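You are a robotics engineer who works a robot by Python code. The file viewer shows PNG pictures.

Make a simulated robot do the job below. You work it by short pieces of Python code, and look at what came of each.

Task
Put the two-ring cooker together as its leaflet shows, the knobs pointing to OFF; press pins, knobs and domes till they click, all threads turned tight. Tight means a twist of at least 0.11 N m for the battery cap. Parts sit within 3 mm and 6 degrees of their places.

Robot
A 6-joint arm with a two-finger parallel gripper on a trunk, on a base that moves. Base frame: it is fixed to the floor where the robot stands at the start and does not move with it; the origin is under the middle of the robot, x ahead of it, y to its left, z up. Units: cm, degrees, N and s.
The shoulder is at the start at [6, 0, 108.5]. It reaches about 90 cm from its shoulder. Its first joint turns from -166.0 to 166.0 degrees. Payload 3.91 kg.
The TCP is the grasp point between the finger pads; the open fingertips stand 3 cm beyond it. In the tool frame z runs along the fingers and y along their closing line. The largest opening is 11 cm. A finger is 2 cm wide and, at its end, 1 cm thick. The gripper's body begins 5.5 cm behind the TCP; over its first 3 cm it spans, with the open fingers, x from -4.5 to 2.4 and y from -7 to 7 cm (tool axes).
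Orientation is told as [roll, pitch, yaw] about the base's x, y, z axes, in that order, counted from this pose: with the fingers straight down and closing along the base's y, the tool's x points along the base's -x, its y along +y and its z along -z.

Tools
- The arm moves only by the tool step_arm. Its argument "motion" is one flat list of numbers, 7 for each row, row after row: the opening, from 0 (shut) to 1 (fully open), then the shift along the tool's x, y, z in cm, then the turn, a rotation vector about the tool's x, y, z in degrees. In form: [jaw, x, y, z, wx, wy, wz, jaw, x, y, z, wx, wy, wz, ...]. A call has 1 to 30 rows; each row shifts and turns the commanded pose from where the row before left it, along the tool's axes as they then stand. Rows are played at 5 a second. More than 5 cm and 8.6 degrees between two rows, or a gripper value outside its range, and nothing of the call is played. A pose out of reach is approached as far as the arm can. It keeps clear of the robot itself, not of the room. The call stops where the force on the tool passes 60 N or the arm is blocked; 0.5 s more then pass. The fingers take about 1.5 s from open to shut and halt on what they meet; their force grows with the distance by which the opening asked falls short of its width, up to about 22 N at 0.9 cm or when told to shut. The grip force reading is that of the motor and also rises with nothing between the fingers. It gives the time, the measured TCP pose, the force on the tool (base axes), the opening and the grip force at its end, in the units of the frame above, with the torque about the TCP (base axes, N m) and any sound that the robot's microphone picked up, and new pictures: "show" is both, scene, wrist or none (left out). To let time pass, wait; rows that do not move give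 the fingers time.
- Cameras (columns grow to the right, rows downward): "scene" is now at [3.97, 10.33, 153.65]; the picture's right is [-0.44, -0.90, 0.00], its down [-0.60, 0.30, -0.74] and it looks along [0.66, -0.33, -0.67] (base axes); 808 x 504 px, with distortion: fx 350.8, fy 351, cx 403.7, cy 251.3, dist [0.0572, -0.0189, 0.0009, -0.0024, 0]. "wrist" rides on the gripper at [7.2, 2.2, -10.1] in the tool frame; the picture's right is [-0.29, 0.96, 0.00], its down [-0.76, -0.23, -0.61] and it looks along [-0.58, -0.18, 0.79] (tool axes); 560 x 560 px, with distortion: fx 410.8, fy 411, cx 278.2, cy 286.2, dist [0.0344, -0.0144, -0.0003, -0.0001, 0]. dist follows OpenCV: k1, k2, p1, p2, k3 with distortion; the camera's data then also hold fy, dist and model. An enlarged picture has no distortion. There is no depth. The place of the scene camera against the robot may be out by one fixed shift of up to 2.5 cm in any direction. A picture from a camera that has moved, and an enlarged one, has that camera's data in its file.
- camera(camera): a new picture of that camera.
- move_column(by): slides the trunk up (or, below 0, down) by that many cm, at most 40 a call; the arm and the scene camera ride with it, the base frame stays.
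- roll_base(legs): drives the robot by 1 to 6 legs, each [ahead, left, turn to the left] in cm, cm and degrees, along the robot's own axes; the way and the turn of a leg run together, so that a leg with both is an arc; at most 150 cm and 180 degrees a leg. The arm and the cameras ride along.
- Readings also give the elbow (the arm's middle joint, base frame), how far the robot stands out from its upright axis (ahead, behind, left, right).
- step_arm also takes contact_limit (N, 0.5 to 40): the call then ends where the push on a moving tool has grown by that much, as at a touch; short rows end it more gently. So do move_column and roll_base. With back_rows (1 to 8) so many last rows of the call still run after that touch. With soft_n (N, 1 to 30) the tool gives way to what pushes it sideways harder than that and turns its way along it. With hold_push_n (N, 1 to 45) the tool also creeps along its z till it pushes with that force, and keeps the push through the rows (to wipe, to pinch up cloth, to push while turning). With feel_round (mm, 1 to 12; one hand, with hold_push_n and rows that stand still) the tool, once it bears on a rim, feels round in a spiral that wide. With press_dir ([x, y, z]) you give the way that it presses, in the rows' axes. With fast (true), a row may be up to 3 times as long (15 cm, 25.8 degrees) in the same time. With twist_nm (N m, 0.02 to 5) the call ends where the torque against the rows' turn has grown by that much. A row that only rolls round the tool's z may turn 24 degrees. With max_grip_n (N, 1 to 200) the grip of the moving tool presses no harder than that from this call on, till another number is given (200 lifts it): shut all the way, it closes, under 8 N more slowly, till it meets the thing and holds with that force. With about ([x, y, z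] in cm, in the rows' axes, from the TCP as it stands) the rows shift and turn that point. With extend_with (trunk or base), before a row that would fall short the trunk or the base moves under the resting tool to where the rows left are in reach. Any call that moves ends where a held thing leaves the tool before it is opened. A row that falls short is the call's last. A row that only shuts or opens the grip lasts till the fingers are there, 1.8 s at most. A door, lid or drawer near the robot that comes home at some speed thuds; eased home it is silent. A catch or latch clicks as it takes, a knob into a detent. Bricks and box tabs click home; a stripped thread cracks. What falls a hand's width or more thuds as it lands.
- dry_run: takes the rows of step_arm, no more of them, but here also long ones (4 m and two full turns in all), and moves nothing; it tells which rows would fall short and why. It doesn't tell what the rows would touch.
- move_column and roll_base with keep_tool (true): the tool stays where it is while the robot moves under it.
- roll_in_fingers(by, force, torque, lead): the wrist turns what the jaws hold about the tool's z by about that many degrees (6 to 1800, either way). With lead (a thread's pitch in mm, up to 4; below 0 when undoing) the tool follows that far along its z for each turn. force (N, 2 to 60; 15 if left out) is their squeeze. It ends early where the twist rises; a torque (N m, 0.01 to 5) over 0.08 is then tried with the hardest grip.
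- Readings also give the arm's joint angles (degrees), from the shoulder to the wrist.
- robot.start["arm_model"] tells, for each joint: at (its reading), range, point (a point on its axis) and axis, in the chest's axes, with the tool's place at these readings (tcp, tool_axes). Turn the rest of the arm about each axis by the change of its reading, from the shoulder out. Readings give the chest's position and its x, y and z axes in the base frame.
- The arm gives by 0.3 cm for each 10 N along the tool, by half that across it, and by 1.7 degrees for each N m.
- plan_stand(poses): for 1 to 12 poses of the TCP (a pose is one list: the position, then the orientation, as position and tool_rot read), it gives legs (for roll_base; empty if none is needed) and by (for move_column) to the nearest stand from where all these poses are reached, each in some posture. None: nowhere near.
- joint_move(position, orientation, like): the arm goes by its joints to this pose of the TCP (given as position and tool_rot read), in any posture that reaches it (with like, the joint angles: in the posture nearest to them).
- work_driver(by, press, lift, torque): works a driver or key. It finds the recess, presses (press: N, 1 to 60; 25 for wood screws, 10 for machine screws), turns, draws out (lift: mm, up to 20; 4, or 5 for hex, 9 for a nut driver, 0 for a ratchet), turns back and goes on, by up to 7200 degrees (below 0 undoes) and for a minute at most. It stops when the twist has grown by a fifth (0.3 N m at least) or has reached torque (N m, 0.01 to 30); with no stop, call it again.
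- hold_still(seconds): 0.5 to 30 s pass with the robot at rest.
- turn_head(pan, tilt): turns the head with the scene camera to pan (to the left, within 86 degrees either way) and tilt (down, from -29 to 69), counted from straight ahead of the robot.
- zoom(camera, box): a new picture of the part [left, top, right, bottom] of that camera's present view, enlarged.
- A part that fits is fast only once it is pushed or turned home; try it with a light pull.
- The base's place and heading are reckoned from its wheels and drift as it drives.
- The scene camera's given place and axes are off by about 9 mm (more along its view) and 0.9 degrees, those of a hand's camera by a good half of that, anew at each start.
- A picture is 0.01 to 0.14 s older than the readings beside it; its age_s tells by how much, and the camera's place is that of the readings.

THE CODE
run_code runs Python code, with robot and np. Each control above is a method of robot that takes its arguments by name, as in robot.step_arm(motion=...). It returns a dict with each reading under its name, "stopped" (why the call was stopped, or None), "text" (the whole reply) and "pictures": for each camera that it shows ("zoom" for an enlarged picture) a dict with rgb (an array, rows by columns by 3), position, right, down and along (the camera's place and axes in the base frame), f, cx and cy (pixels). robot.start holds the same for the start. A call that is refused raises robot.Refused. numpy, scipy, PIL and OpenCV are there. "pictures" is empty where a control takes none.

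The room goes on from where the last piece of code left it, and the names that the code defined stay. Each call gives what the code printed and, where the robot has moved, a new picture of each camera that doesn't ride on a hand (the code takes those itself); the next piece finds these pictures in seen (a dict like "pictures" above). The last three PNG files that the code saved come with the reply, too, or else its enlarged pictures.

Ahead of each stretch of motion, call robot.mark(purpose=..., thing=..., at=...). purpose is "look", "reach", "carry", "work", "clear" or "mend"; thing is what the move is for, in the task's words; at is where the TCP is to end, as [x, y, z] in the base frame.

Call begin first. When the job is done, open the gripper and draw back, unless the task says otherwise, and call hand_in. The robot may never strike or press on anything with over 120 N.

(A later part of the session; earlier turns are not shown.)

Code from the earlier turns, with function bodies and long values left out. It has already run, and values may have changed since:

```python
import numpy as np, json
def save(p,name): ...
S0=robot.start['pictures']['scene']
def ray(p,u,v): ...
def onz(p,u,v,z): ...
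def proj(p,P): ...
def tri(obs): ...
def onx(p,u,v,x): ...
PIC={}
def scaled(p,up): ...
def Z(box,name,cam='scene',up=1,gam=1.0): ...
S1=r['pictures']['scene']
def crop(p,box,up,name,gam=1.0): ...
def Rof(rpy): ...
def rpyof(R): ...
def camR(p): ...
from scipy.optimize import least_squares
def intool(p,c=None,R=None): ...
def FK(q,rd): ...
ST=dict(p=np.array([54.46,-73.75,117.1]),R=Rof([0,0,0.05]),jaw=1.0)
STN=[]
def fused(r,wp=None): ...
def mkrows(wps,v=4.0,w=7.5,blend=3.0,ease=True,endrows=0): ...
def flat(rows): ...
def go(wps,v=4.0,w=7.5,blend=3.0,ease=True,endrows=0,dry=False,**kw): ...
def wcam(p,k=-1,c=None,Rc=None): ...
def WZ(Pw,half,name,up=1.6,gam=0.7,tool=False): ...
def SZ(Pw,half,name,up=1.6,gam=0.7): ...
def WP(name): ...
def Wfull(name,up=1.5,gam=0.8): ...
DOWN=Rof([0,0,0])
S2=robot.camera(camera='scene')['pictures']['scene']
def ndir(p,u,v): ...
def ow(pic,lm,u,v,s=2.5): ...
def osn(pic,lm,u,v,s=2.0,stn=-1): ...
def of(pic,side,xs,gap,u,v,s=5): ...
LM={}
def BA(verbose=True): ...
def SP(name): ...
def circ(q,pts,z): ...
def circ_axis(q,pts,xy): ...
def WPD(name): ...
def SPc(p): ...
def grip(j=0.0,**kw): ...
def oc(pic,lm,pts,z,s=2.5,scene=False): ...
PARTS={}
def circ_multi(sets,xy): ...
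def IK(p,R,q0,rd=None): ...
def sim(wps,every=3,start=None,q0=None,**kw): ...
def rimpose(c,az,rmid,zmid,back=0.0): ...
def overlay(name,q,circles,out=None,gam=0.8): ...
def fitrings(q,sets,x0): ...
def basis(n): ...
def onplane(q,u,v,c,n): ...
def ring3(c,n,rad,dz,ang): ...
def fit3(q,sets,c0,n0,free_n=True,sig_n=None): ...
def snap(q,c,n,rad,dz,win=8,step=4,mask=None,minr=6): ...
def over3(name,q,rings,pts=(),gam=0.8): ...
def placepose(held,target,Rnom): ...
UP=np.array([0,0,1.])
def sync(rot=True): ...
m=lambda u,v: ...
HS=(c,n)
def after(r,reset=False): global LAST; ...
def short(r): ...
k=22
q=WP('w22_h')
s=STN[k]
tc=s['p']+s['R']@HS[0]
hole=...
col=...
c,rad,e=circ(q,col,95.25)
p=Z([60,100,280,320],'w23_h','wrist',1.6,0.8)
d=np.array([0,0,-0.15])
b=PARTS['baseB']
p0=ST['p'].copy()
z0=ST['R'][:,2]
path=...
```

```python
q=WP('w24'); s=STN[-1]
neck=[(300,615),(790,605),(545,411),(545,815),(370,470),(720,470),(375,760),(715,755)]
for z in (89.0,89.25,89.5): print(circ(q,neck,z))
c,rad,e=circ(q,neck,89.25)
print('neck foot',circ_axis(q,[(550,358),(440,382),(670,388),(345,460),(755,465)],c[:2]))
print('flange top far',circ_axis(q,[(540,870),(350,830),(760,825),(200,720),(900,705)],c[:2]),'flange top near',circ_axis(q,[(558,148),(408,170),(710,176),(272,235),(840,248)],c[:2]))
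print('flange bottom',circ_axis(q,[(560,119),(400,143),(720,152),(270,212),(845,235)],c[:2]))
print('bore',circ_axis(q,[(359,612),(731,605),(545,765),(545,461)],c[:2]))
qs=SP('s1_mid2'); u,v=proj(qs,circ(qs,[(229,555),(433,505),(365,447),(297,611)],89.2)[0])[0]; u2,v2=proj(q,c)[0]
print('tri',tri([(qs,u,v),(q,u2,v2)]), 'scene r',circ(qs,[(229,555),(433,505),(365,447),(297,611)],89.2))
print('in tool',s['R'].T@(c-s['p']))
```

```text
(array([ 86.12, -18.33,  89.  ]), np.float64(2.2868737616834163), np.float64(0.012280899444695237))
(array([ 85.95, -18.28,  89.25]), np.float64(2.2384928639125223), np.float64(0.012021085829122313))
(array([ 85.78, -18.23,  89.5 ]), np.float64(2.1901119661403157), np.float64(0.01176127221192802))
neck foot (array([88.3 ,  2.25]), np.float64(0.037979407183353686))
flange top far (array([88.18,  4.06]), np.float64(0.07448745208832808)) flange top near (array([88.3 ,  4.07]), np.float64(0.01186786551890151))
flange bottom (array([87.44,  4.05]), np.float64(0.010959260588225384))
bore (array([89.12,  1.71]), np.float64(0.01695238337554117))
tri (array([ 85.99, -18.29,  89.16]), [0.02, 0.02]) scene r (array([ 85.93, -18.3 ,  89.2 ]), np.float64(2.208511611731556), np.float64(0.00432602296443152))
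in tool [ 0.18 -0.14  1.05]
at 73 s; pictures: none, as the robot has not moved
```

```python
r=grip(0); after(r)
WZ([0,0,2.5],150,'w25',tool=True,up=2.0,gam=0.8)
q=intool(PIC['w25']); TU=np.array([0,0,-1.])
c=np.array([0.3,0,3.88]);n=TU
for win in (14,8,5):
    a=snap(q,c,n,2.2,3.0,win=win); b_=snap(q,c,n,4.0,1.2,win=win,mask=lambda u,v:v<300)
    c,n,e,rms=fit3(q,[(a,2.2,3.0),(b_,4.0,1.2)],c,TU,sig_n=1.0);print(c,n,e,rms,len(a),len(b_))
over3('w25',q,[(c,n,2.2,3.0),(c,n,4.0,1.2),(c,n,4.0,1.9)])
H=(c,n)
pp,Rp=placepose((c,TU),[*LM['burL'][:2],95.25-1.2],DOWN); print(pp)
robot.mark(purpose='carry',thing='large burner base',at=list(map(float,pp)))
sync(False); p0=ST['p'].copy()
r=go([(p0+[0,0,4],DOWN,0),([83,-26,100],DOWN,0),([80.5,-50,101.5],DOWN,0),(pp+[0,0,2.6],DOWN,0)],v=3.8,blend=3.5)
Wfull('w26',2.0)
```

```text
time=74.3 | wrist_force=[1.7, -0.5, 0.1] | wrist_torque=[-0.02, -0.02, -0.03] | finger_gap=7.93 | grip_force=21.7 | joint angles=[-26.2, 59.4, 0.0, 59.2, -0.1, 61.6, 26.5] | chest z 108.6 | ['mean force: [-0.07, -0.38, 0.28]']
stn 25 cmd [ 86.03 -18.31  90.35] [0. 0. 0.] meas [ 86.08 -18.27  90.3 ] [-0.22  0.24 -0.14]
[ 0.28 -0.01  3.91] [ 0. -0. -1.] 0.05488365671511408 0.009487927881411631 90 26
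[ 0.28 -0.01  3.91] [ 0.   -0.01 -1.  ] 0.05049993020933874 0.009865422501519746 90 27
[ 0.27 -0.01  3.91] [ 0. -0. -1.] 0.03871523416501388 0.007470360705917082 89 27
[ 81.22 -58.91  97.96]
time=78.2 | wrist_force=[0.3, -1.0, -0.9] | wrist_torque=[-0.01, -0.03, 0.04] | finger_gap=7.93 | grip_force=22.1 | joint angles=[17.6, 39.1, 0.0, 77.2, -0.2, 63.9, -17.3] | chest z 108.6 | []
stn 26 cmd [ 81.22 -58.91 100.56] [0. 0. 0.] meas [ 81.29 -58.84 100.54] [-0.13  0.32 -0.1 ]
at 78 s; pictures: scene, w25.png, w26.png
```

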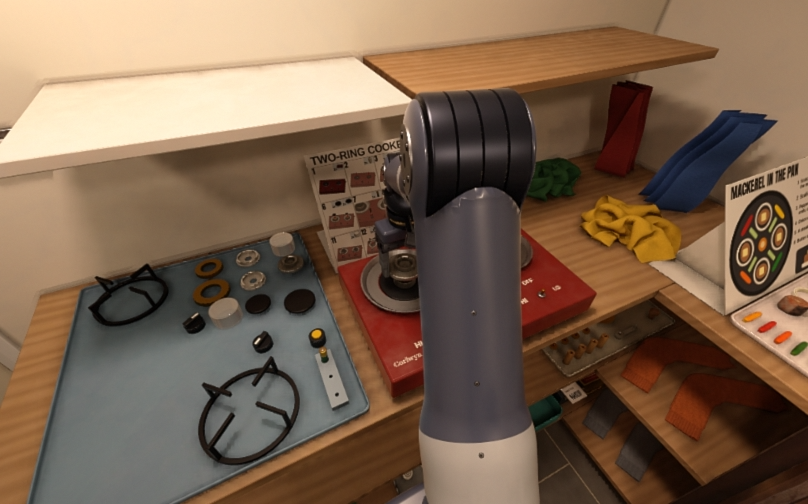

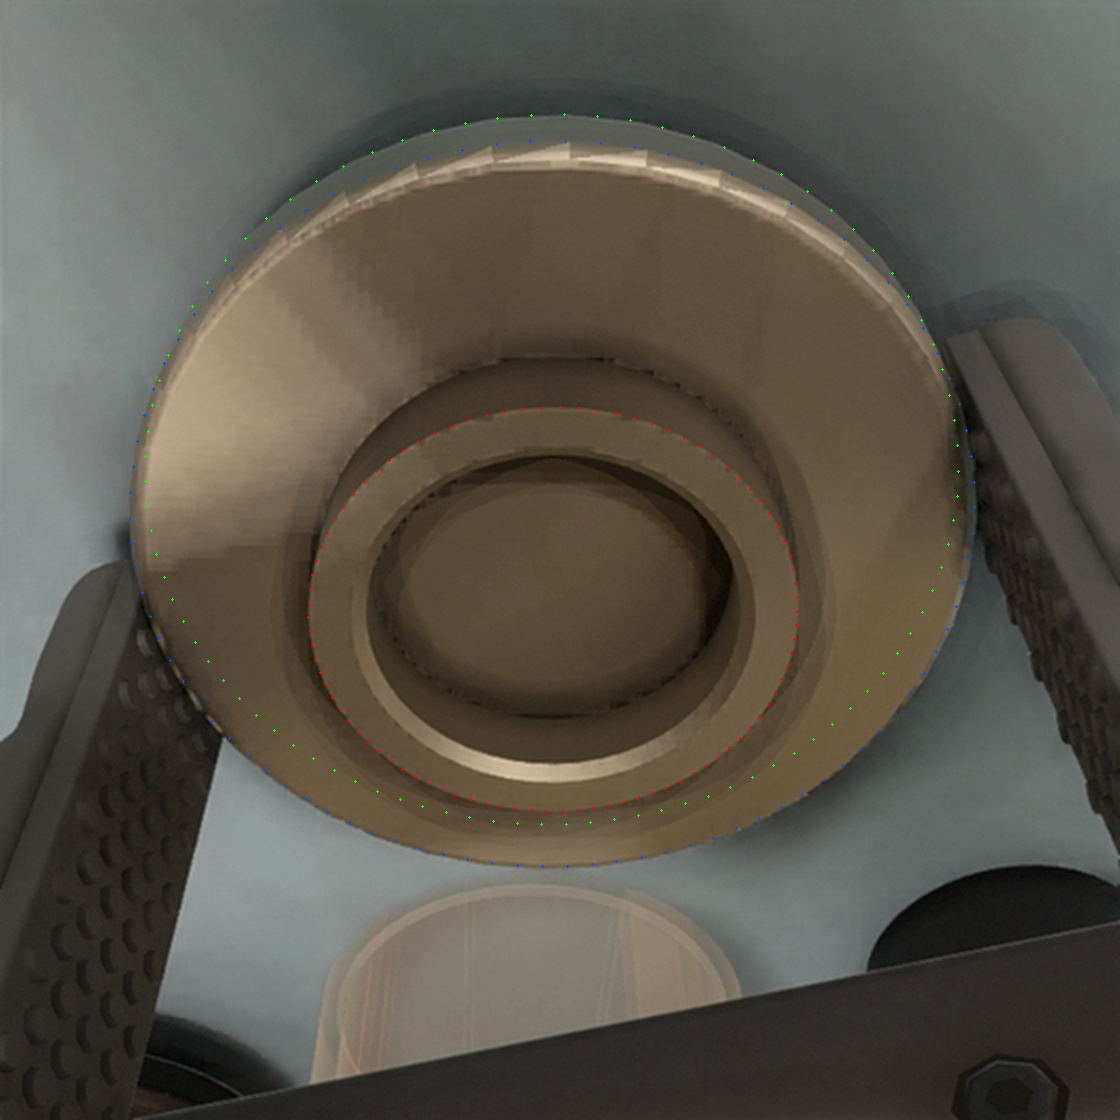

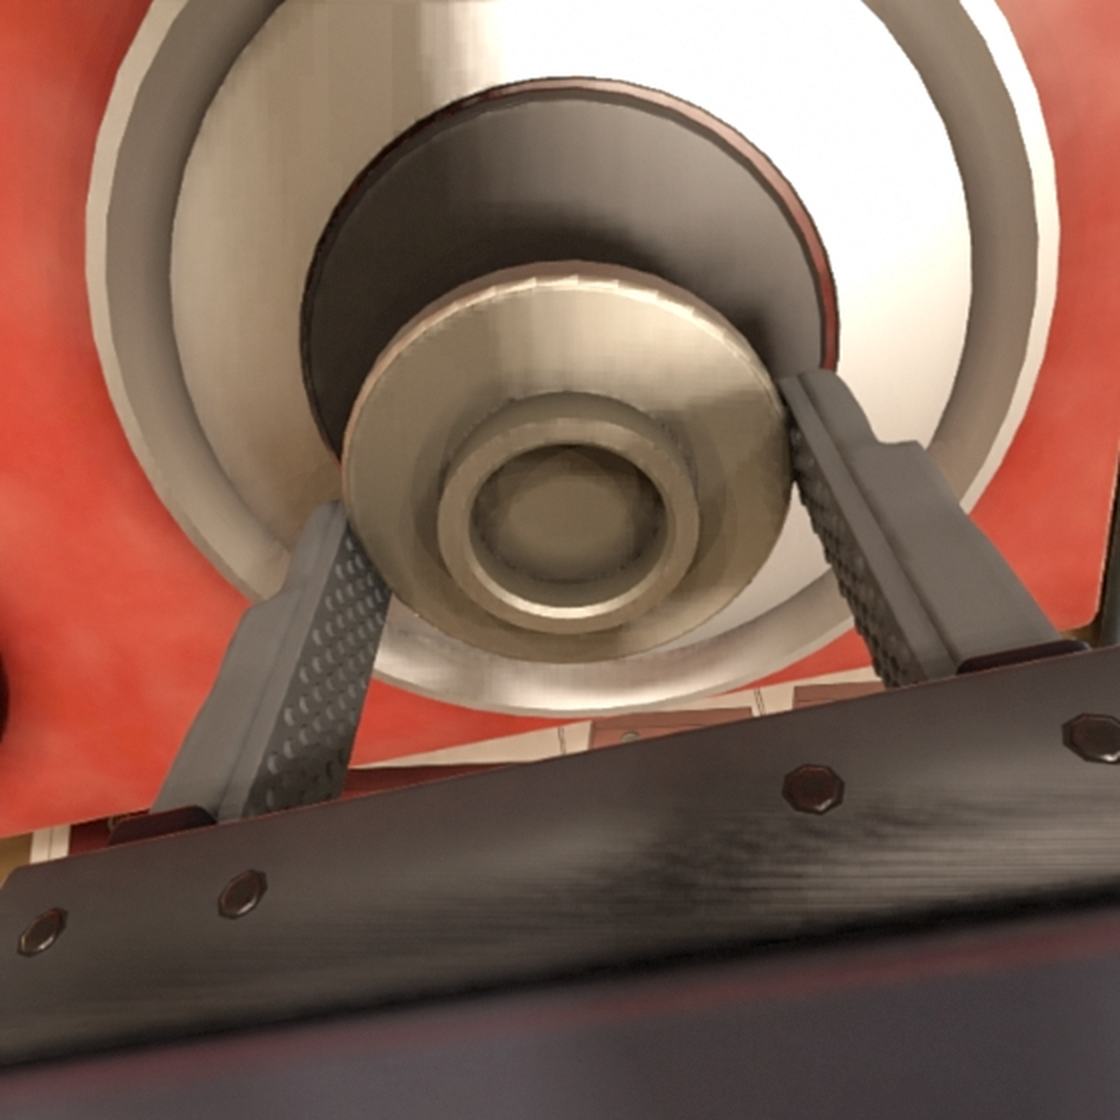

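```python
p=Z([135,20,435,320],'w26_z','wrist',2.0,0.7);p['stn']=len(STN)-1
def measure_disc(name,cxy,rtop,vmax=None,z=93.88):
    q=WP(name); c=np.r_[cxy[:2],z]
    m=None if vmax is None else (lambda u,v:v<vmax)
    for win in (7,4):
        a=snap(q,c,UP,rtop,0,win=win,mask=m,step=3)
        c2,rad,e=circ(q,a,z)
        f=lambda x:[np.linalg.norm(onz(q,u,v,z)[:2]-x[:2])-x[2] for u,v in a]
        s_=least_squares(f,[*c[:2],rtop],loss='soft_l1',f_scale=0.02); c=np.r_[s_.x[:2],z]; rtop=s_.x[2]
        print('disc',c,round(rtop,3),len(a),np.sqrt(np.mean(s_.fun**2)).round(3))
    return c,rtop,a
c,rt,a=measure_disc('w26_z',LM['burL'],5.6,vmax=640)
s=STN[-1]; hp=s['p']+s['R']@H[0]; print('held',hp)
over3('w26_z',WP('w26_z'),[(c,UP,rt,0),(hp,UP,2.2,3.0)])
```

```text
disc [ 80.98 -58.86  93.88] 5.605 56 0.005
disc [ 80.98 -58.86  93.88] 5.606 59 0.005
held [ 81.   -58.86  96.63]
at 78 s; pictures: w26_z.png
```

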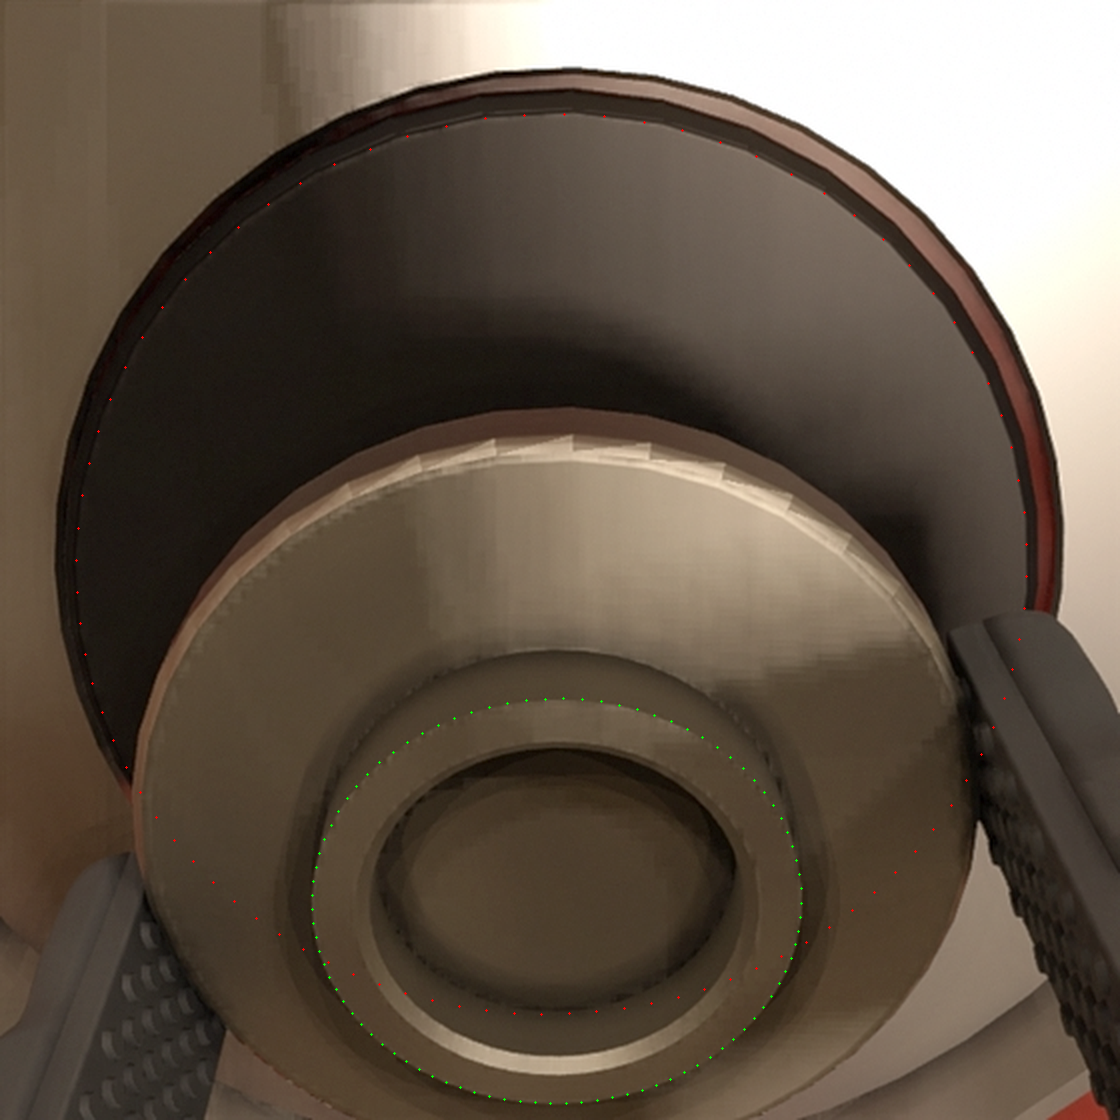

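```python
def lower(dxy,drop,extra=0.35,limit=3.0,slow=0.5,vf=0.45,vs=0.15,**kw):
    p0=ST['p'].copy(); R=ST['R']; j=ST['jaw']
    nf=int(np.ceil(max(drop-slow,0)/vf)); ns=int(np.ceil((min(slow,drop)+extra)/vs))
    zs=list(np.linspace(0,max(drop-slow,0),nf+1)[1:])+list(np.linspace(max(drop-slow,0),drop+extra,ns+1)[1:])
    rows=[];prev=np.zeros(3)
    for i,z in enumerate(zs):
        w=min(1,(i+1)/2); cur=np.r_[np.array(dxy[:2])*w,-z]; rows.append([j,*(R.T@(cur-prev)),0,0,0]); prev=cur
    r=robot.step_arm(motion=flat(rows),contact_limit=limit,**kw); ST['p']=p0+prev
    short(r); after(r,reset=bool(r['stopped'])); return r
r=lower(c[:2]-hp[:2],hp[2]-94.05)
s=STN[-1]; print('base bottom',s['p']+s['R']@H[0])
p=Z([135,60,435,360],'w27_z','wrist',1.6,0.7);p['stn']=len(STN)-1
SZ([81,-59,96],22,'s27',up=1.2)
```

```text
time=81.1 | wrist_force=[0.0, -1.7, 0.0] | wrist_torque=[-0.02, 0.0, 0.0] | finger_gap=7.93 | grip_force=22.1 | joint angles=[17.6, 41.2, 0.0, 78.8, -0.2, 60.1, -17.3] | chest z 108.6 | ["stopped in row 11: the force on the tool changed by as much as was asked; the commanded pose now lies on the row's line, as far along as the tool got"]
stn 27 cmd [ 81.18 -58.85  97.95] [0. 0. 0.] meas [ 81.18 -58.85  97.95] [-0.15  0.19 -0.1 ]
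base bottom [ 80.9  -58.87  94.04]
at 81 s; pictures: scene, w27_z.png, s27.png
```

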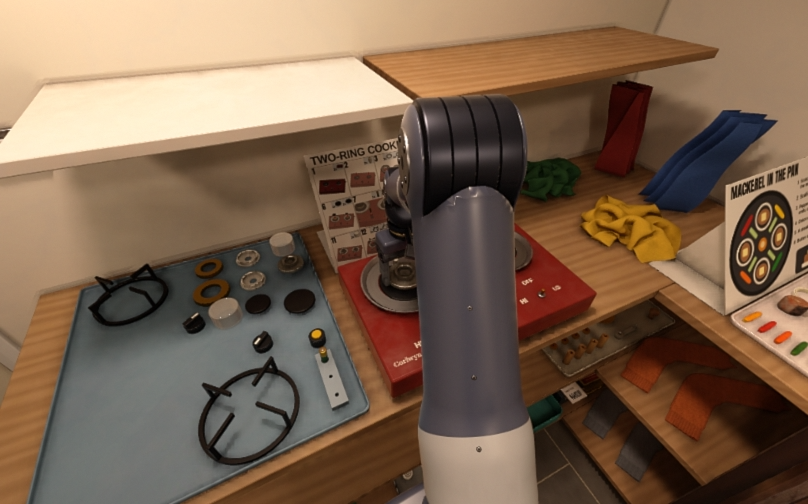

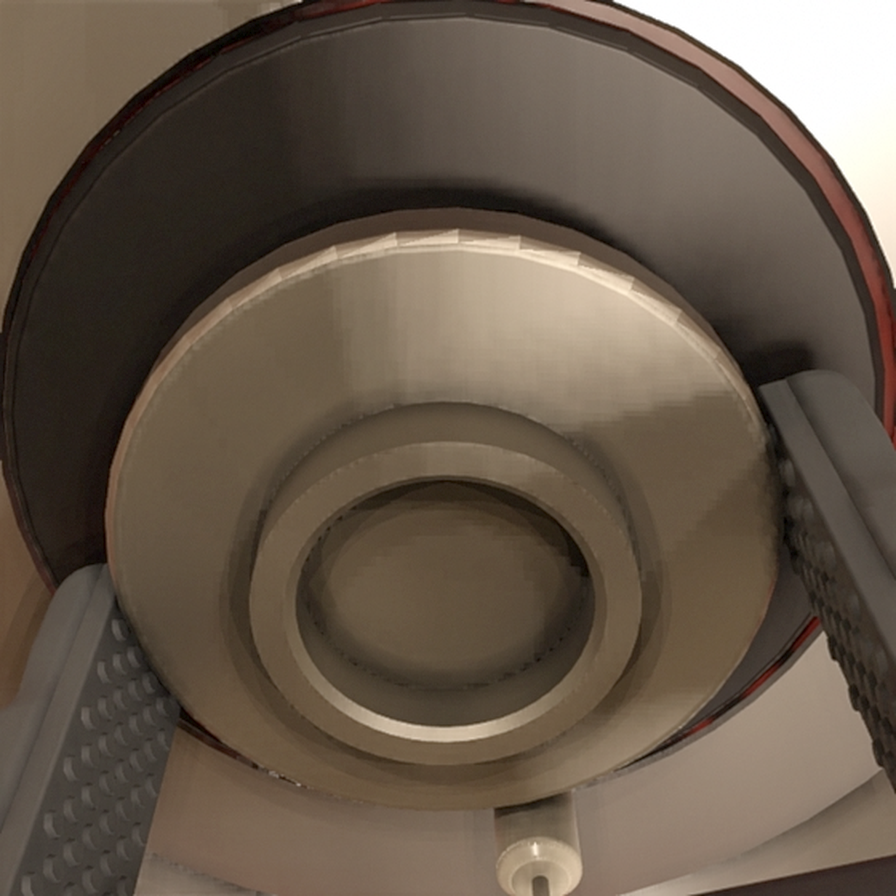

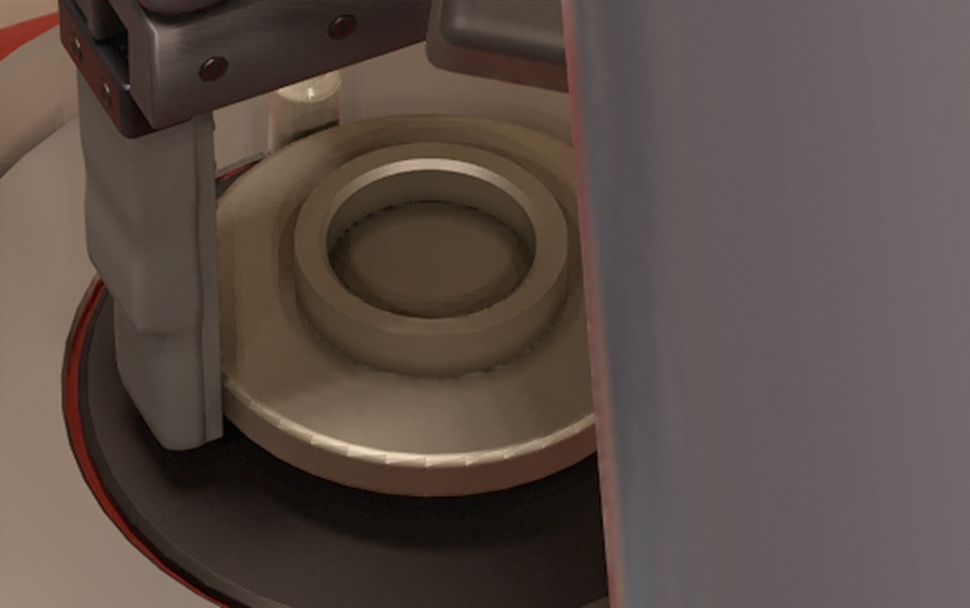

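```python
q=SP('s1_far')
print('blue rim right',[onz(q,u,v,87.1) for u,v in [(768,110),(850,300),(940,530),(1030,780)]], 'inner',[onz(q,u,v,86.45) for u,v in [(850,400),(920,560)]])
print('leaflet foot',onz(q,1208,602,86.2),onz(q,970,86,86.2))
print('leaflet top',tri([(SPc(S0),412,94),(SPc(S1),305,157)]))
print('cooker corners',[onz(SPc(S1),u,v,93.55) for u,v in [(338,268),(391,378)]],[onz(SPc(S2),u,v,93.55) for u,v in [(596,292)]],onz(SP('s1_bur'),1110,-8,93.55))
print('blue rim back',[onz(q,u,v,87.1) for u,v in [(0,283),(390,180),(700,98)]])
b=PARTS['baseS']+[-0.2,0.07,0]
Rt=Rof([0,-15,3]); pg=np.array([b[0],b[1],88.02])-Rt[:,2]*2.3; print(pg)
p0=ST['p'].copy()
path=[(p0+[0,0,3.2],None,.82),([83,-47,101.5],Rof([0,-5,1]),.75),([92,-38,98],Rt,.68),(pg-Rt[:,2]*4.5,Rt,.68),(pg,Rt,.68)]
q_=sim(path,v=3.6,blend=3,every=2)
```

```text
blue rim right [array([116.42, -42.9 ,  87.1 ]), array([109.03, -42.86,  87.1 ]), array([101.06, -42.64,  87.1 ]), array([ 93.4 , -42.29,  87.1 ])] inner [array([106.56, -42.08,  86.45]), array([101.05, -42.1 ,  86.45])]
leaflet foot [ 97.47 -47.2   86.2 ] [116.4  -47.57  86.2 ]
leaflet top (array([112.5 , -47.8 , 112.04]), [0.1, 0.1])
cooker corners [array([ 91.59, -46.74,  93.55]), array([ 61.04, -46.34,  93.55])] [array([ 59.66, -95.49,  93.55])] [ 90.56 -96.05  93.55]
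blue rim back [array([117.79, -26.07,  87.1 ]), array([117.66, -34.52,  87.1 ]), array([117.55, -41.59,  87.1 ])]
[103.57 -37.48  90.24]
0 [ 81.18 -58.84  99.7 ] [ 18.  40.  78.   0.  62. -18.] wrist [ 81.18 -58.84 120.2 ] err 0.00
2 [ 81.97 -53.69 101.3 ] [ 12.  37.  80.   1.  61. -12.] wrist [ 81.2  -53.7  121.79] err 0.00
4 [ 83.5  -47.03 101.25] [ 4. 36. 81.  1. 58. -5.] wrist [ 81.65 -47.06 121.66] err 0.00
6 [ 87.95 -42.05  99.57] [-2. 41. 76.  0. 52. -0.] wrist [ 84.22 -42.2  119.73] err 0.00
8 [ 93.11 -38.15  97.65] [-6. 48. 68. -1. 49.  3.] wrist [ 87.81 -38.43 117.45] err 0.00
10 [ 99.68 -37.66  95.48] [-6. 60. 50. -1. 55.  3.] wrist [ 94.39 -37.94 115.28] err 0.00
12 [103.25 -37.49  91.43] [-5. 69. 38. -1. 57.  3.] wrist [ 97.95 -37.77 111.23] err 0.00
13 [103.57 -37.48  90.24] [-5. 71. 37. -1. 57.  3.] wrist [ 98.27 -37.76 110.04] err 0.00
rows 14 max step 9.679292014723337
at 81 s; pictures: none, as the robot has not moved
```

```python
robot.mark(purpose='clear',thing='large burner base',at=list(map(float,ST['p']+[0,0,3.2])))
r=grip(0.82)
def gpose(R,xy,zlow,ax=0.3,az=2.7):
    """TCP so that the lowest finger corner is at zlow and the part's axis passes tool point (ax,0,az)"""
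    low=min((R@np.array([sx,0,3.]))[2] for sx in (-1,1)); o=R@np.array([ax,0,az])
    return np.array([xy[0]-o[0],xy[1]-o[1],zlow-low])
pg=gpose(Rt,b,88.68); print(pg)
robot.mark(purpose='reach',thing='small burner base',at=list(map(float,pg)))
p0=ST['p'].copy()
path=[(p0+[0,0,3.4],None,.82),([82.5,-48,101.5],Rof([0,-5,1]),.7),([92,-38.5,98.5],Rt,.5),(pg+[-0.6,0,3.5],Rt,.46),(pg,Rt,.46)]
r=go(path,v=3.4,blend=2.5)
WZ([0,0,2.8],130,'w28',tool=True,up=2.0,gam=0.7)
```

```text
time=81.9 | wrist_force=[0.4, 0.2, 0.0] | wrist_torque=[0.0, 0.01, -0.02] | finger_gap=9.02 | grip_force=0.0 | joint angles=[17.7, 41.2, 0.0, 78.8, -0.2, 60.2, -17.3] | chest z 108.6 | ['mean force: [0.26, -0.2, -0.45]']
[103.76 -37.47  91.84]
time=85.5 | wrist_force=[0.4, -0.1, 0.2] | wrist_torque=[0.02, 0.0, 0.04] | finger_gap=5.09 | grip_force=0.1 | joint angles=[-5.5, 69.6, 0.0, 36.7, -1.1, 58.7, 3.3] | chest z 108.41 | []
stn 28 cmd [103.76 -37.47  91.84] [ -0. -15.   3.] meas [103.62 -37.49  91.69] [ -0.23 -14.86   2.77]
at 86 s; pictures: scene, w28.png
```

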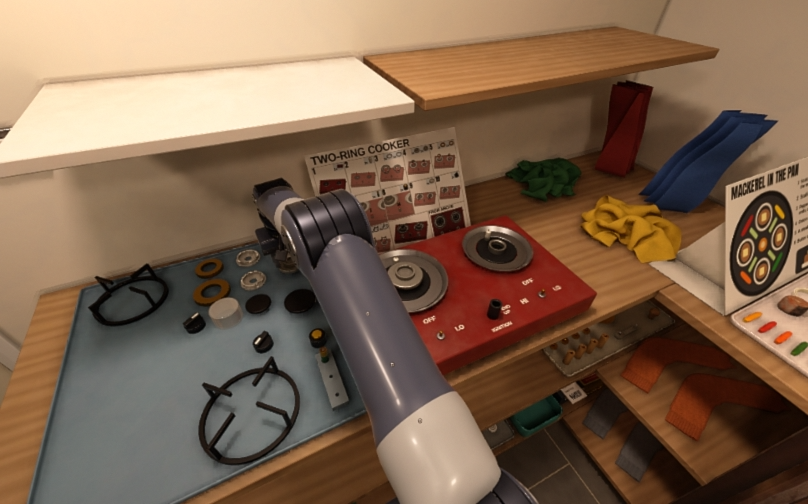

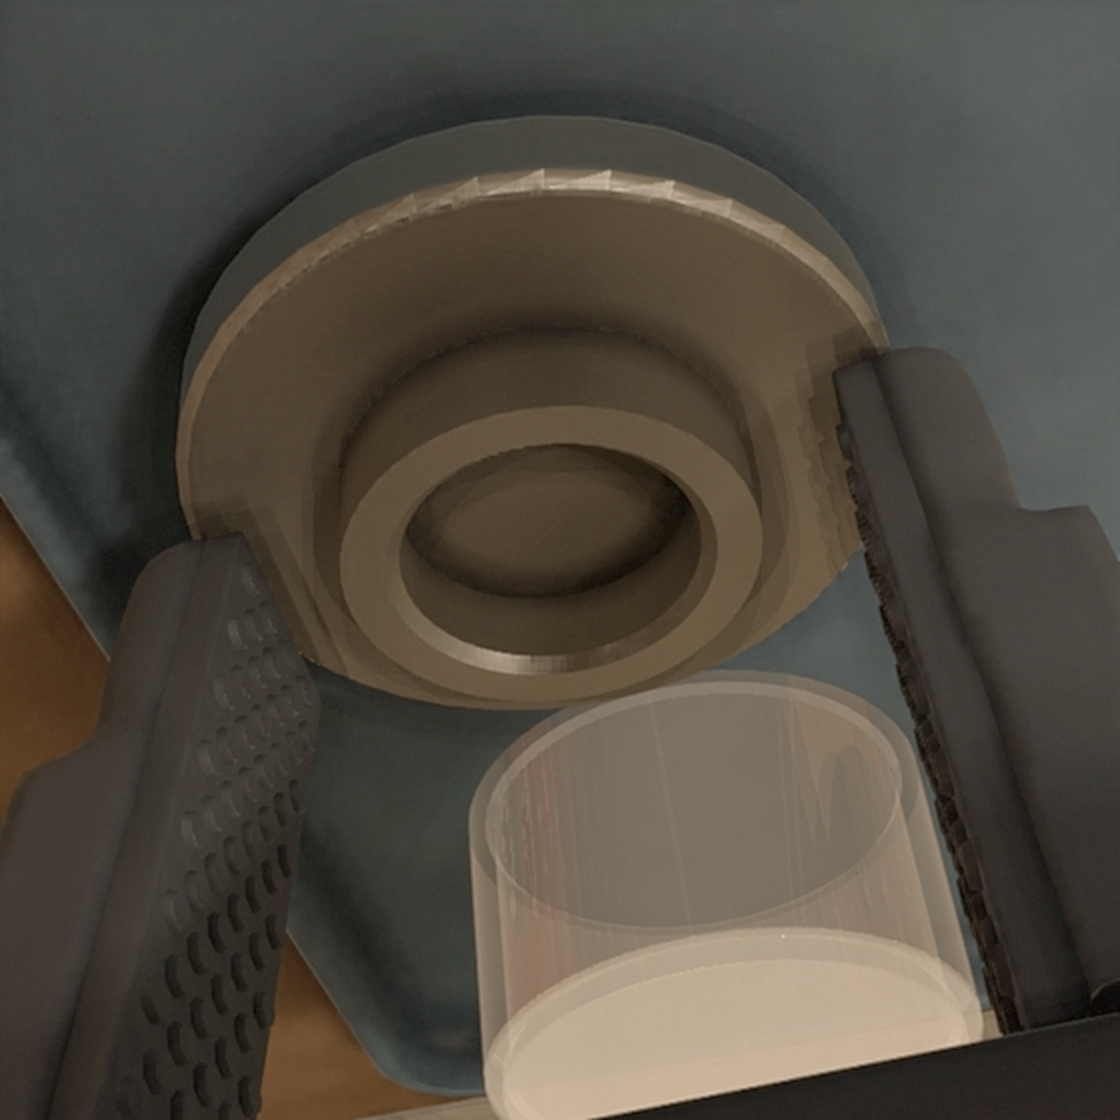

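```python
q=WP('w28'); s=STN[-1]
neck=[(340,560),(762,550),(555,406),(550,702),(400,458),(700,450),(400,662),(700,655)]
bot=[(550,115),(400,143),(720,145),(270,215),(830,228),(190,345)]
c,n,e,rms=fit3(q,[(neck,1.8,3.0),(bot,3.2,1.2)],[104.16,-37.45,86.45],UP,free_n=False);print(c,e,rms,'tool',s['R'].T@(c+[0,0,2.5]-s['p']))
print('dome far',circ(q,[(469,820),(560,712),(720,670),(850,690),(912,745)],c[2]))
cbS=c
```

```text
[104.08 -37.51  86.33] 0.06121461285389107 0.026319392581447366 tool [ 0.29 -0.04  2.89]
dome far (array([112.42, -37.23,  86.33]), np.float64(2.984371236730944), np.float64(0.015646777630954123))
at 86 s; pictures: none, as the robot has not moved
```

```python
r=grip(0); after(r)
WZ([0,0,2.8],130,'w29',tool=True,up=2.0,gam=0.7)
q=intool(PIC['w29']); s=STN[-1]
n0=s['R'].T@UP; c=STN[28]['R'].T@(cbS-STN[28]['p']); n=n0
for win in (12,7,5):
    a=snap(q,c,n,1.8,3.0,win=win); b_=snap(q,c,n,3.2,1.2,win=win,mask=lambda u,v:v<300)
    c,n,e,rms=fit3(q,[(a,1.8,3.0),(b_,3.2,1.2)],c,n0,sig_n=1.0);print(c,n,e,rms,len(a),len(b_))
over3('w29',q,[(c,n,1.8,3.0),(c,n,3.2,1.2)])
print('tilt',np.degrees(np.arccos(n@n0)))
H=(c,n)
pp,Rp=placepose(H,[*LM['burR'][:2],94.05],Rof([0,-15,-10])); print(pp,rpyof(Rp))
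robot.mark(purpose='carry',thing='small burner base',at=list(map(float,pp)))
p0=ST['p'].copy()
path=[(p0+[-0.3,0,4.5],None,0),([90,-37.5,100],None,0),([80,-45,104.5],Rof([0,-15,-2]),0),([78.5,-76,104],Rp,0),(pp+[0,0,2.6],Rp,0)]
q_=sim(path,v=3.8,blend=3.5,every=3)
r=go(path,v=3.8,blend=3.5)
p=Z([135,20,435,320],'w30_z','wrist',2.0,0.7);p['stn']=len(STN)-1
c,rt,a=measure_disc('w30_z',LM['burR'],4.8,vmax=600)
s=STN[-1]; hp=s['p']+s['R']@H[0]; print('held',hp,s['R']@H[1])
over3('w30_z',WP('w30_z'),[(c,UP,rt,0),(hp,s['R']@H[1],1.8,3.0),(c,UP,2.1,1.37)])
```

```text
time=87.0 | wrist_force=[-0.1, -0.1, -0.4] | wrist_torque=[-0.01, -0.04, -0.05] | finger_gap=3.49 | grip_force=21.4 | joint angles=[-5.3, 69.8, 0.0, 36.4, -1.1, 59.0, 3.1] | chest z 108.41 | ['mean force: [-0.05, 0.21, -0.03]']
stn 29 cmd [103.76 -37.47  91.84] [ -0. -15.   3.] meas [103.75 -37.58  91.64] [ -0.29 -14.78   2.78]
[ 0.88 -0.04  5.29] [-0.23  0.   -0.97] 0.11890507451212251 0.03831499115640797 87 31
[ 0.89 -0.06  5.26] [-0.23  0.01 -0.97] 0.0915328515885434 0.03048721561951165 81 32
[ 0.9  -0.08  5.24] [-0.23  0.02 -0.97] 0.05399444313604662 0.018580106061383952 76 29
tilt 2.0123498759113723
[ 80.17 -84.32  99.36] [  1.   -13.2  -10.24]
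0 [103.63 -37.47  93.67] [-5. 68. 36. -1. 61.  3.] wrist [ 98.34 -37.75 113.47] err 0.00
3 [ 95.78 -37.49  98.43] [-6. 51. 60. -1. 53.  4.] wrist [ 90.48 -37.76 118.23] err 0.00
6 [ 86.23 -40.33 101.7 ] [-4. 35. 83. -1. 47.  4.] wrist [ 80.92 -40.43 121.5 ] err 0.00
9 [ 79.9  -47.74 104.44] [ 5. 25. 94.  1. 47. -3.] wrist [ 74.65 -47.53 124.26] err 0.00
12 [ 79.34 -58.71 104.28] [ 20.  27.  90.   5.  49. -17.] wrist [ 74.31 -58.38 124.15] err 0.00
15 [ 78.8 -69.7 104.1] [ 33.  34.  80.   8.  54. -28.] wrist [ 74.   -69.27 124.03] err 0.00
18 [ 79.4  -80.47 102.9 ] [ 42.  45.  64.   9.  61. -35.] wrist [ 74.73 -79.99 122.86] err 0.00
20 [ 80.17 -84.32 101.96] [ 44.  50.  56.   9.  64. -37.] wrist [ 75.5  -83.84 121.91] err 0.00
rows 21 max step 10.922342394242428
time=91.7 | wrist_force=[0.0, 0.5, -0.7] | wrist_torque=[-0.02, 0.0, -0.01] | finger_gap=3.49 | grip_force=22.0 | joint angles=[44.3, 50.1, 0.0, 56.2, 9.4, 63.5, -37.7] | chest z 108.42 | []
stn 30 cmd [ 80.17 -84.32 101.96] [  1.   -13.2  -10.24] meas [ 80.12 -84.5  101.77] [  1.08 -13.33 -10.02]
disc [ 80.53 -84.37  93.88] 4.794 67 0.008
disc [ 80.52 -84.37  93.88] 4.791 68 0.006
held [ 80.46 -84.53  96.46] [-0. -0.  1.]
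at 92 s; pictures: scene, w29.png, w30_z.png
```

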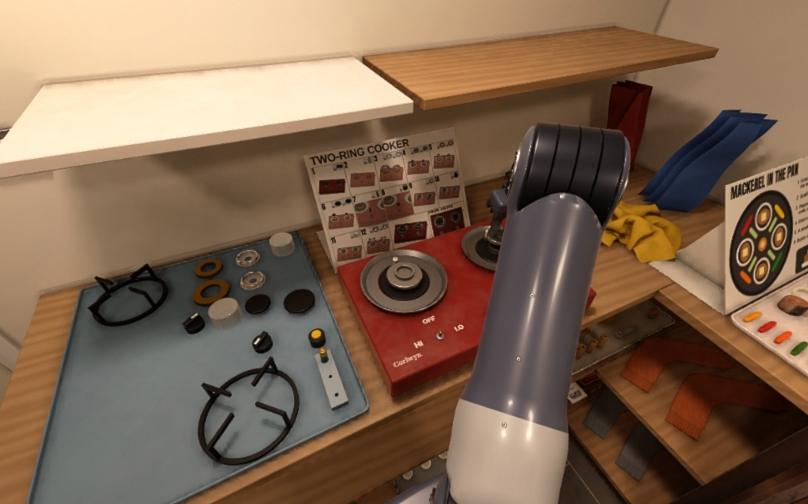

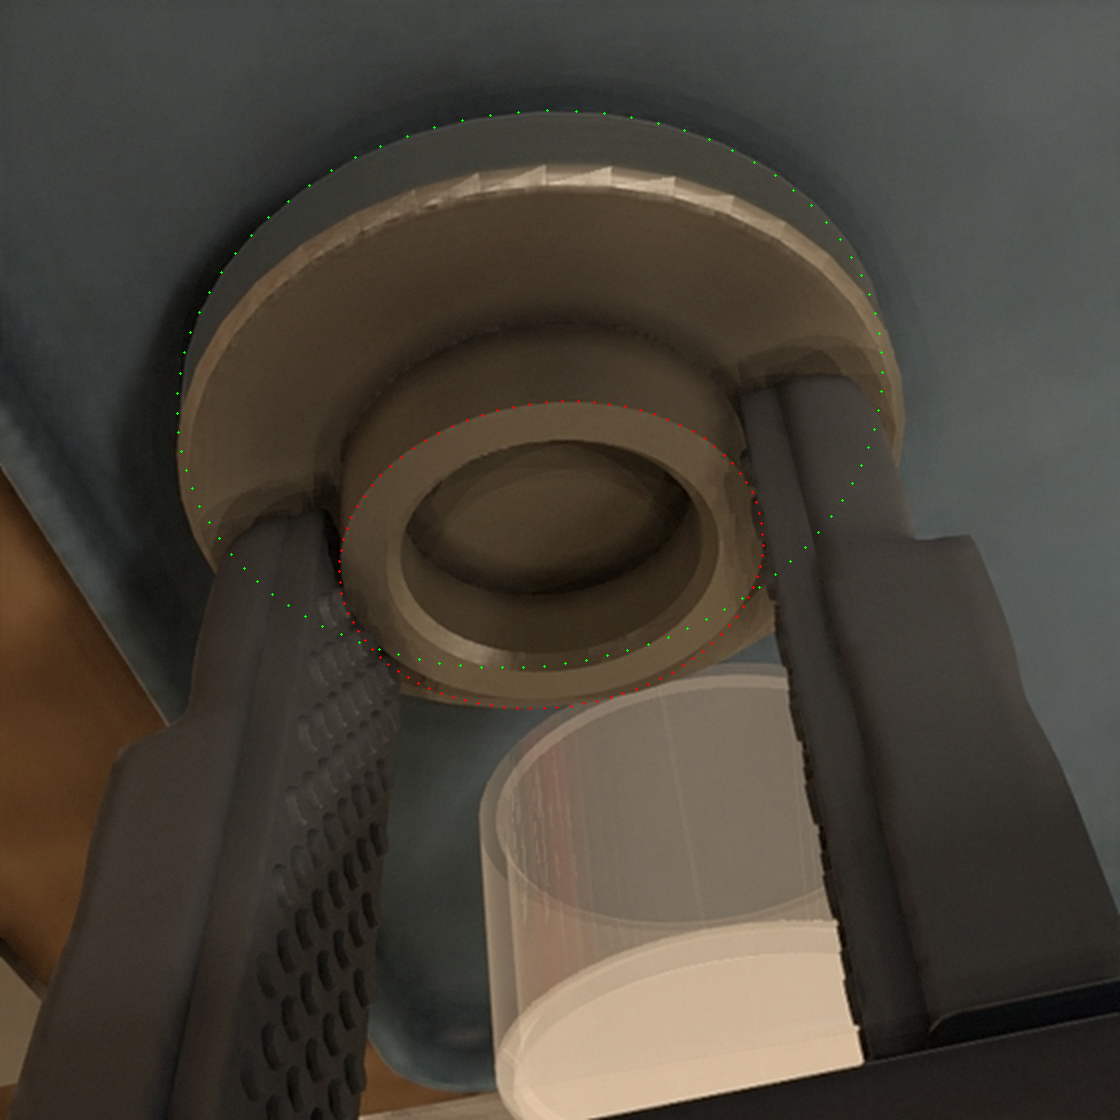

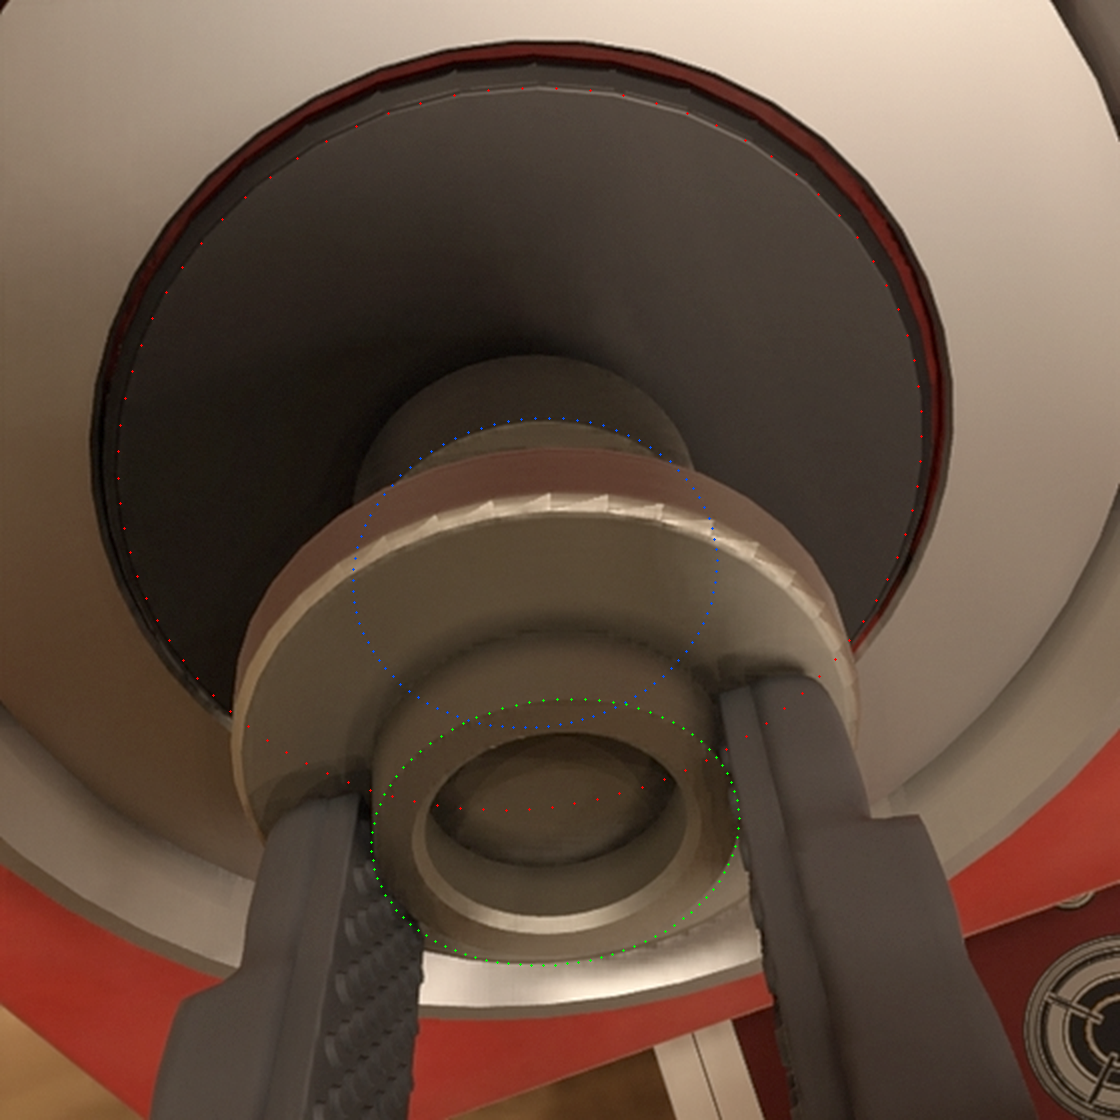

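```python
q=intool(PIC['w29'])
neck=[(341,560),(765,545),(558,401),(545,699),(400,455),(700,443),(690,657),(400,662)]
cc,n,e,rms=fit3(q,[(neck,1.8,3.0),(b_,3.2,1.2)],H[0],n0,sig_n=1.0);print(cc,n,e,rms,'tilt',np.degrees(np.arccos(n@n0)))
cc2,n2,e,rms=fit3(q,[(neck,1.8,3.0),(b_,3.2,1.2)],H[0],n0,free_n=False);print(cc2,e,rms)
H=(cc2,n0)
def align_move(H,target_xy,z_bottom,**kw):
    """move so the held part is level, over target_xy (as measured in this station's frame), bottom at z_bottom"""
    s=STN[-1]; pp,Rp=placepose(H,[*target_xy[:2],z_bottom],s['R'])
    dR=Rp@s['R'].T
    return ST['p']+(pp-s['p']), dR@ST['R']
p1,R1=align_move(H,c,95.65); print(p1-ST['p'],rpyof(R1))
r=go([(p1,R1,0)],v=0.45,w=1.0,ease=False)
s=STN[-1]; hp=s['p']+s['R']@H[0]; print('held',hp,s['R']@H[1])
p=Z([135,20,435,320],'w31_z','wrist',2.0,0.7);p['stn']=len(STN)-1
c,rt,a=measure_disc('w31_z',LM['burR'],4.8,vmax=600)
over3('w31_z',WP('w31_z'),[(c,UP,rt,0),(hp,s['R']@H[1],1.8,3.0),(hp,s['R']@H[1],3.2,1.2)])
```

```text
[0.92 0.   5.34] [-0.25 -0.01 -0.97] 0.07328178624509984 0.015610295072866112 tilt 0.5135208763439902
[ 0.94 -0.01  5.33] 0.0684327565689622 0.015968061766074997
[-0.03  0.24 -0.73] [ -0.35 -14.65  -9.92]
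time=93.2 | wrist_force=[0.7, -0.7, -1.2] | wrist_torque=[-0.02, -0.02, -0.01] | finger_gap=3.49 | grip_force=22.5 | joint angles=[43.8, 49.3, 0.0, 59.1, 9.0, 59.6, -37.6] | chest z 108.42 | []
stn 31 cmd [ 80.13 -84.08 101.23] [ -0.35 -14.65  -9.92] meas [ 80.06 -84.04 101.08] [ -0.36 -14.28  -9.68]
held [ 80.45 -84.15  95.68] [ 0.01 -0.    1.  ]
disc [ 80.44 -84.33  93.88] 4.8 61 0.016
disc [ 80.44 -84.33  93.88] 4.794 60 0.014
at 93 s; pictures: scene, w31_z.png
```

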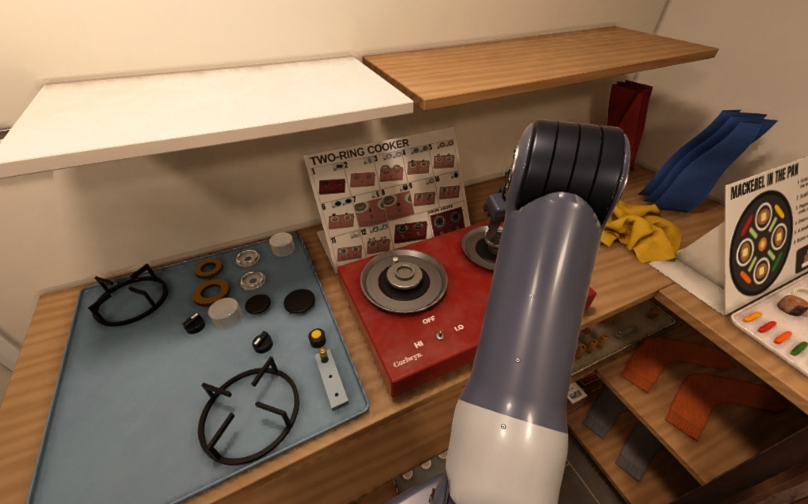

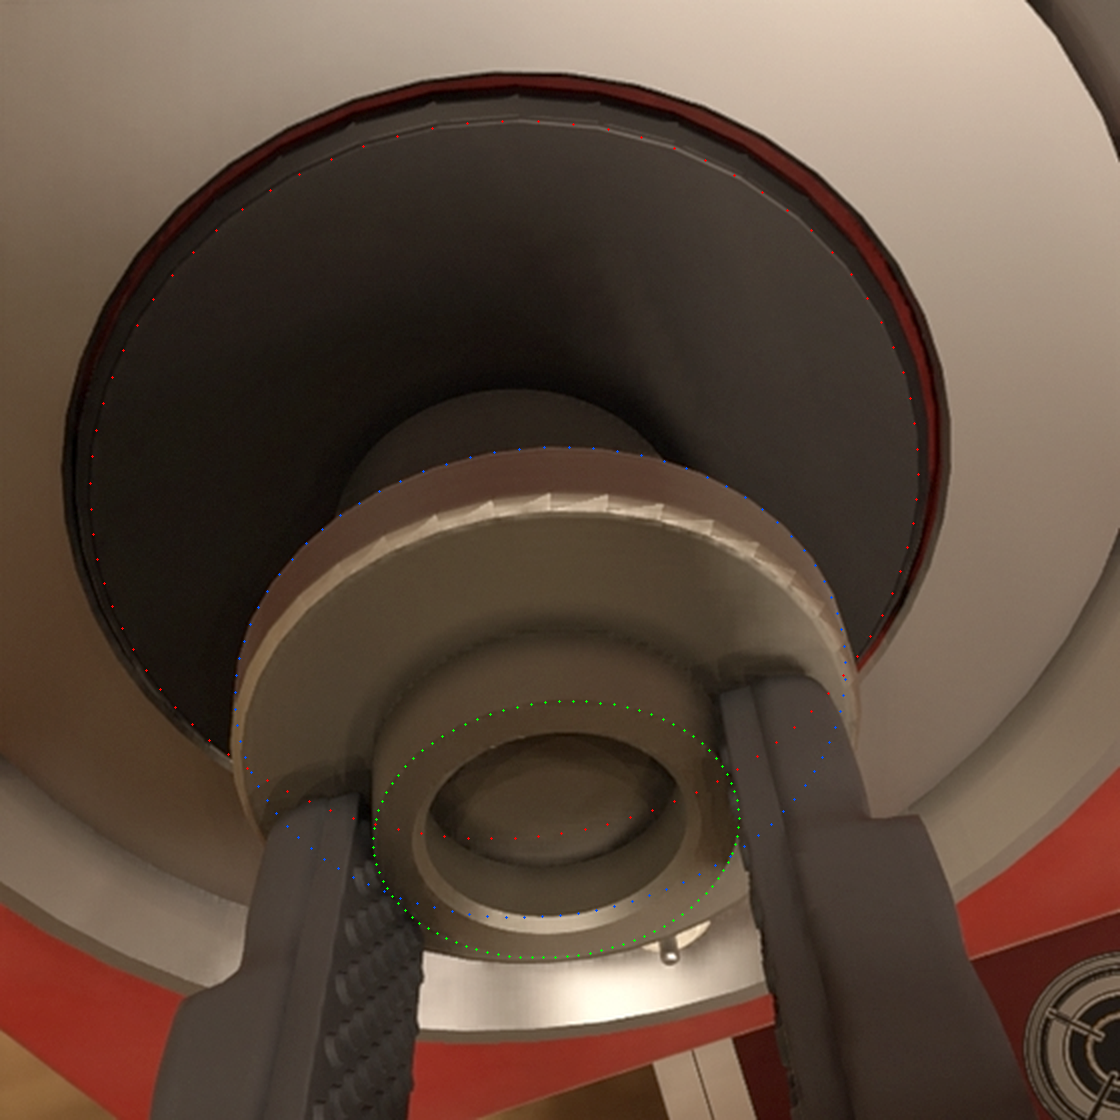

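```python
r=lower([0,-0.14],hp[2]-94.05,extra=0.45)
s=STN[-1]; hp=s['p']+s['R']@H[0]; print('base bottom',hp)
p=Z([125,50,425,350],'w32_z','wrist',1.6,0.7);p['stn']=len(STN)-1
c,rt,a=measure_disc('w32_z',LM['burR'],4.8,vmax=450)
```

```text
time=95.8 | wrist_force=[-0.2, -0.1, -0.6] | wrist_torque=[-0.04, 0.01, 0.01] | finger_gap=3.49 | grip_force=22.5 | joint angles=[43.9, 50.8, 0.0, 59.7, 9.2, 57.6, -38.2] | chest z 108.42 | ["stopped in row 10: the force on the tool changed by as much as was asked; the commanded pose now lies on the row's line, as far along as the tool got"]
stn 32 cmd [ 80.1  -84.2   99.37] [ -0.35 -14.65  -9.92] meas [ 80.1  -84.2   99.37] [ -0.31 -14.38  -9.66]
base bottom [ 80.49 -84.31  93.98]
disc [ 80.51 -84.32  93.88] 4.821 61 0.023
disc [ 80.52 -84.32  93.88] 4.824 62 0.018
at 96 s; pictures: scene, w32_z.png
```

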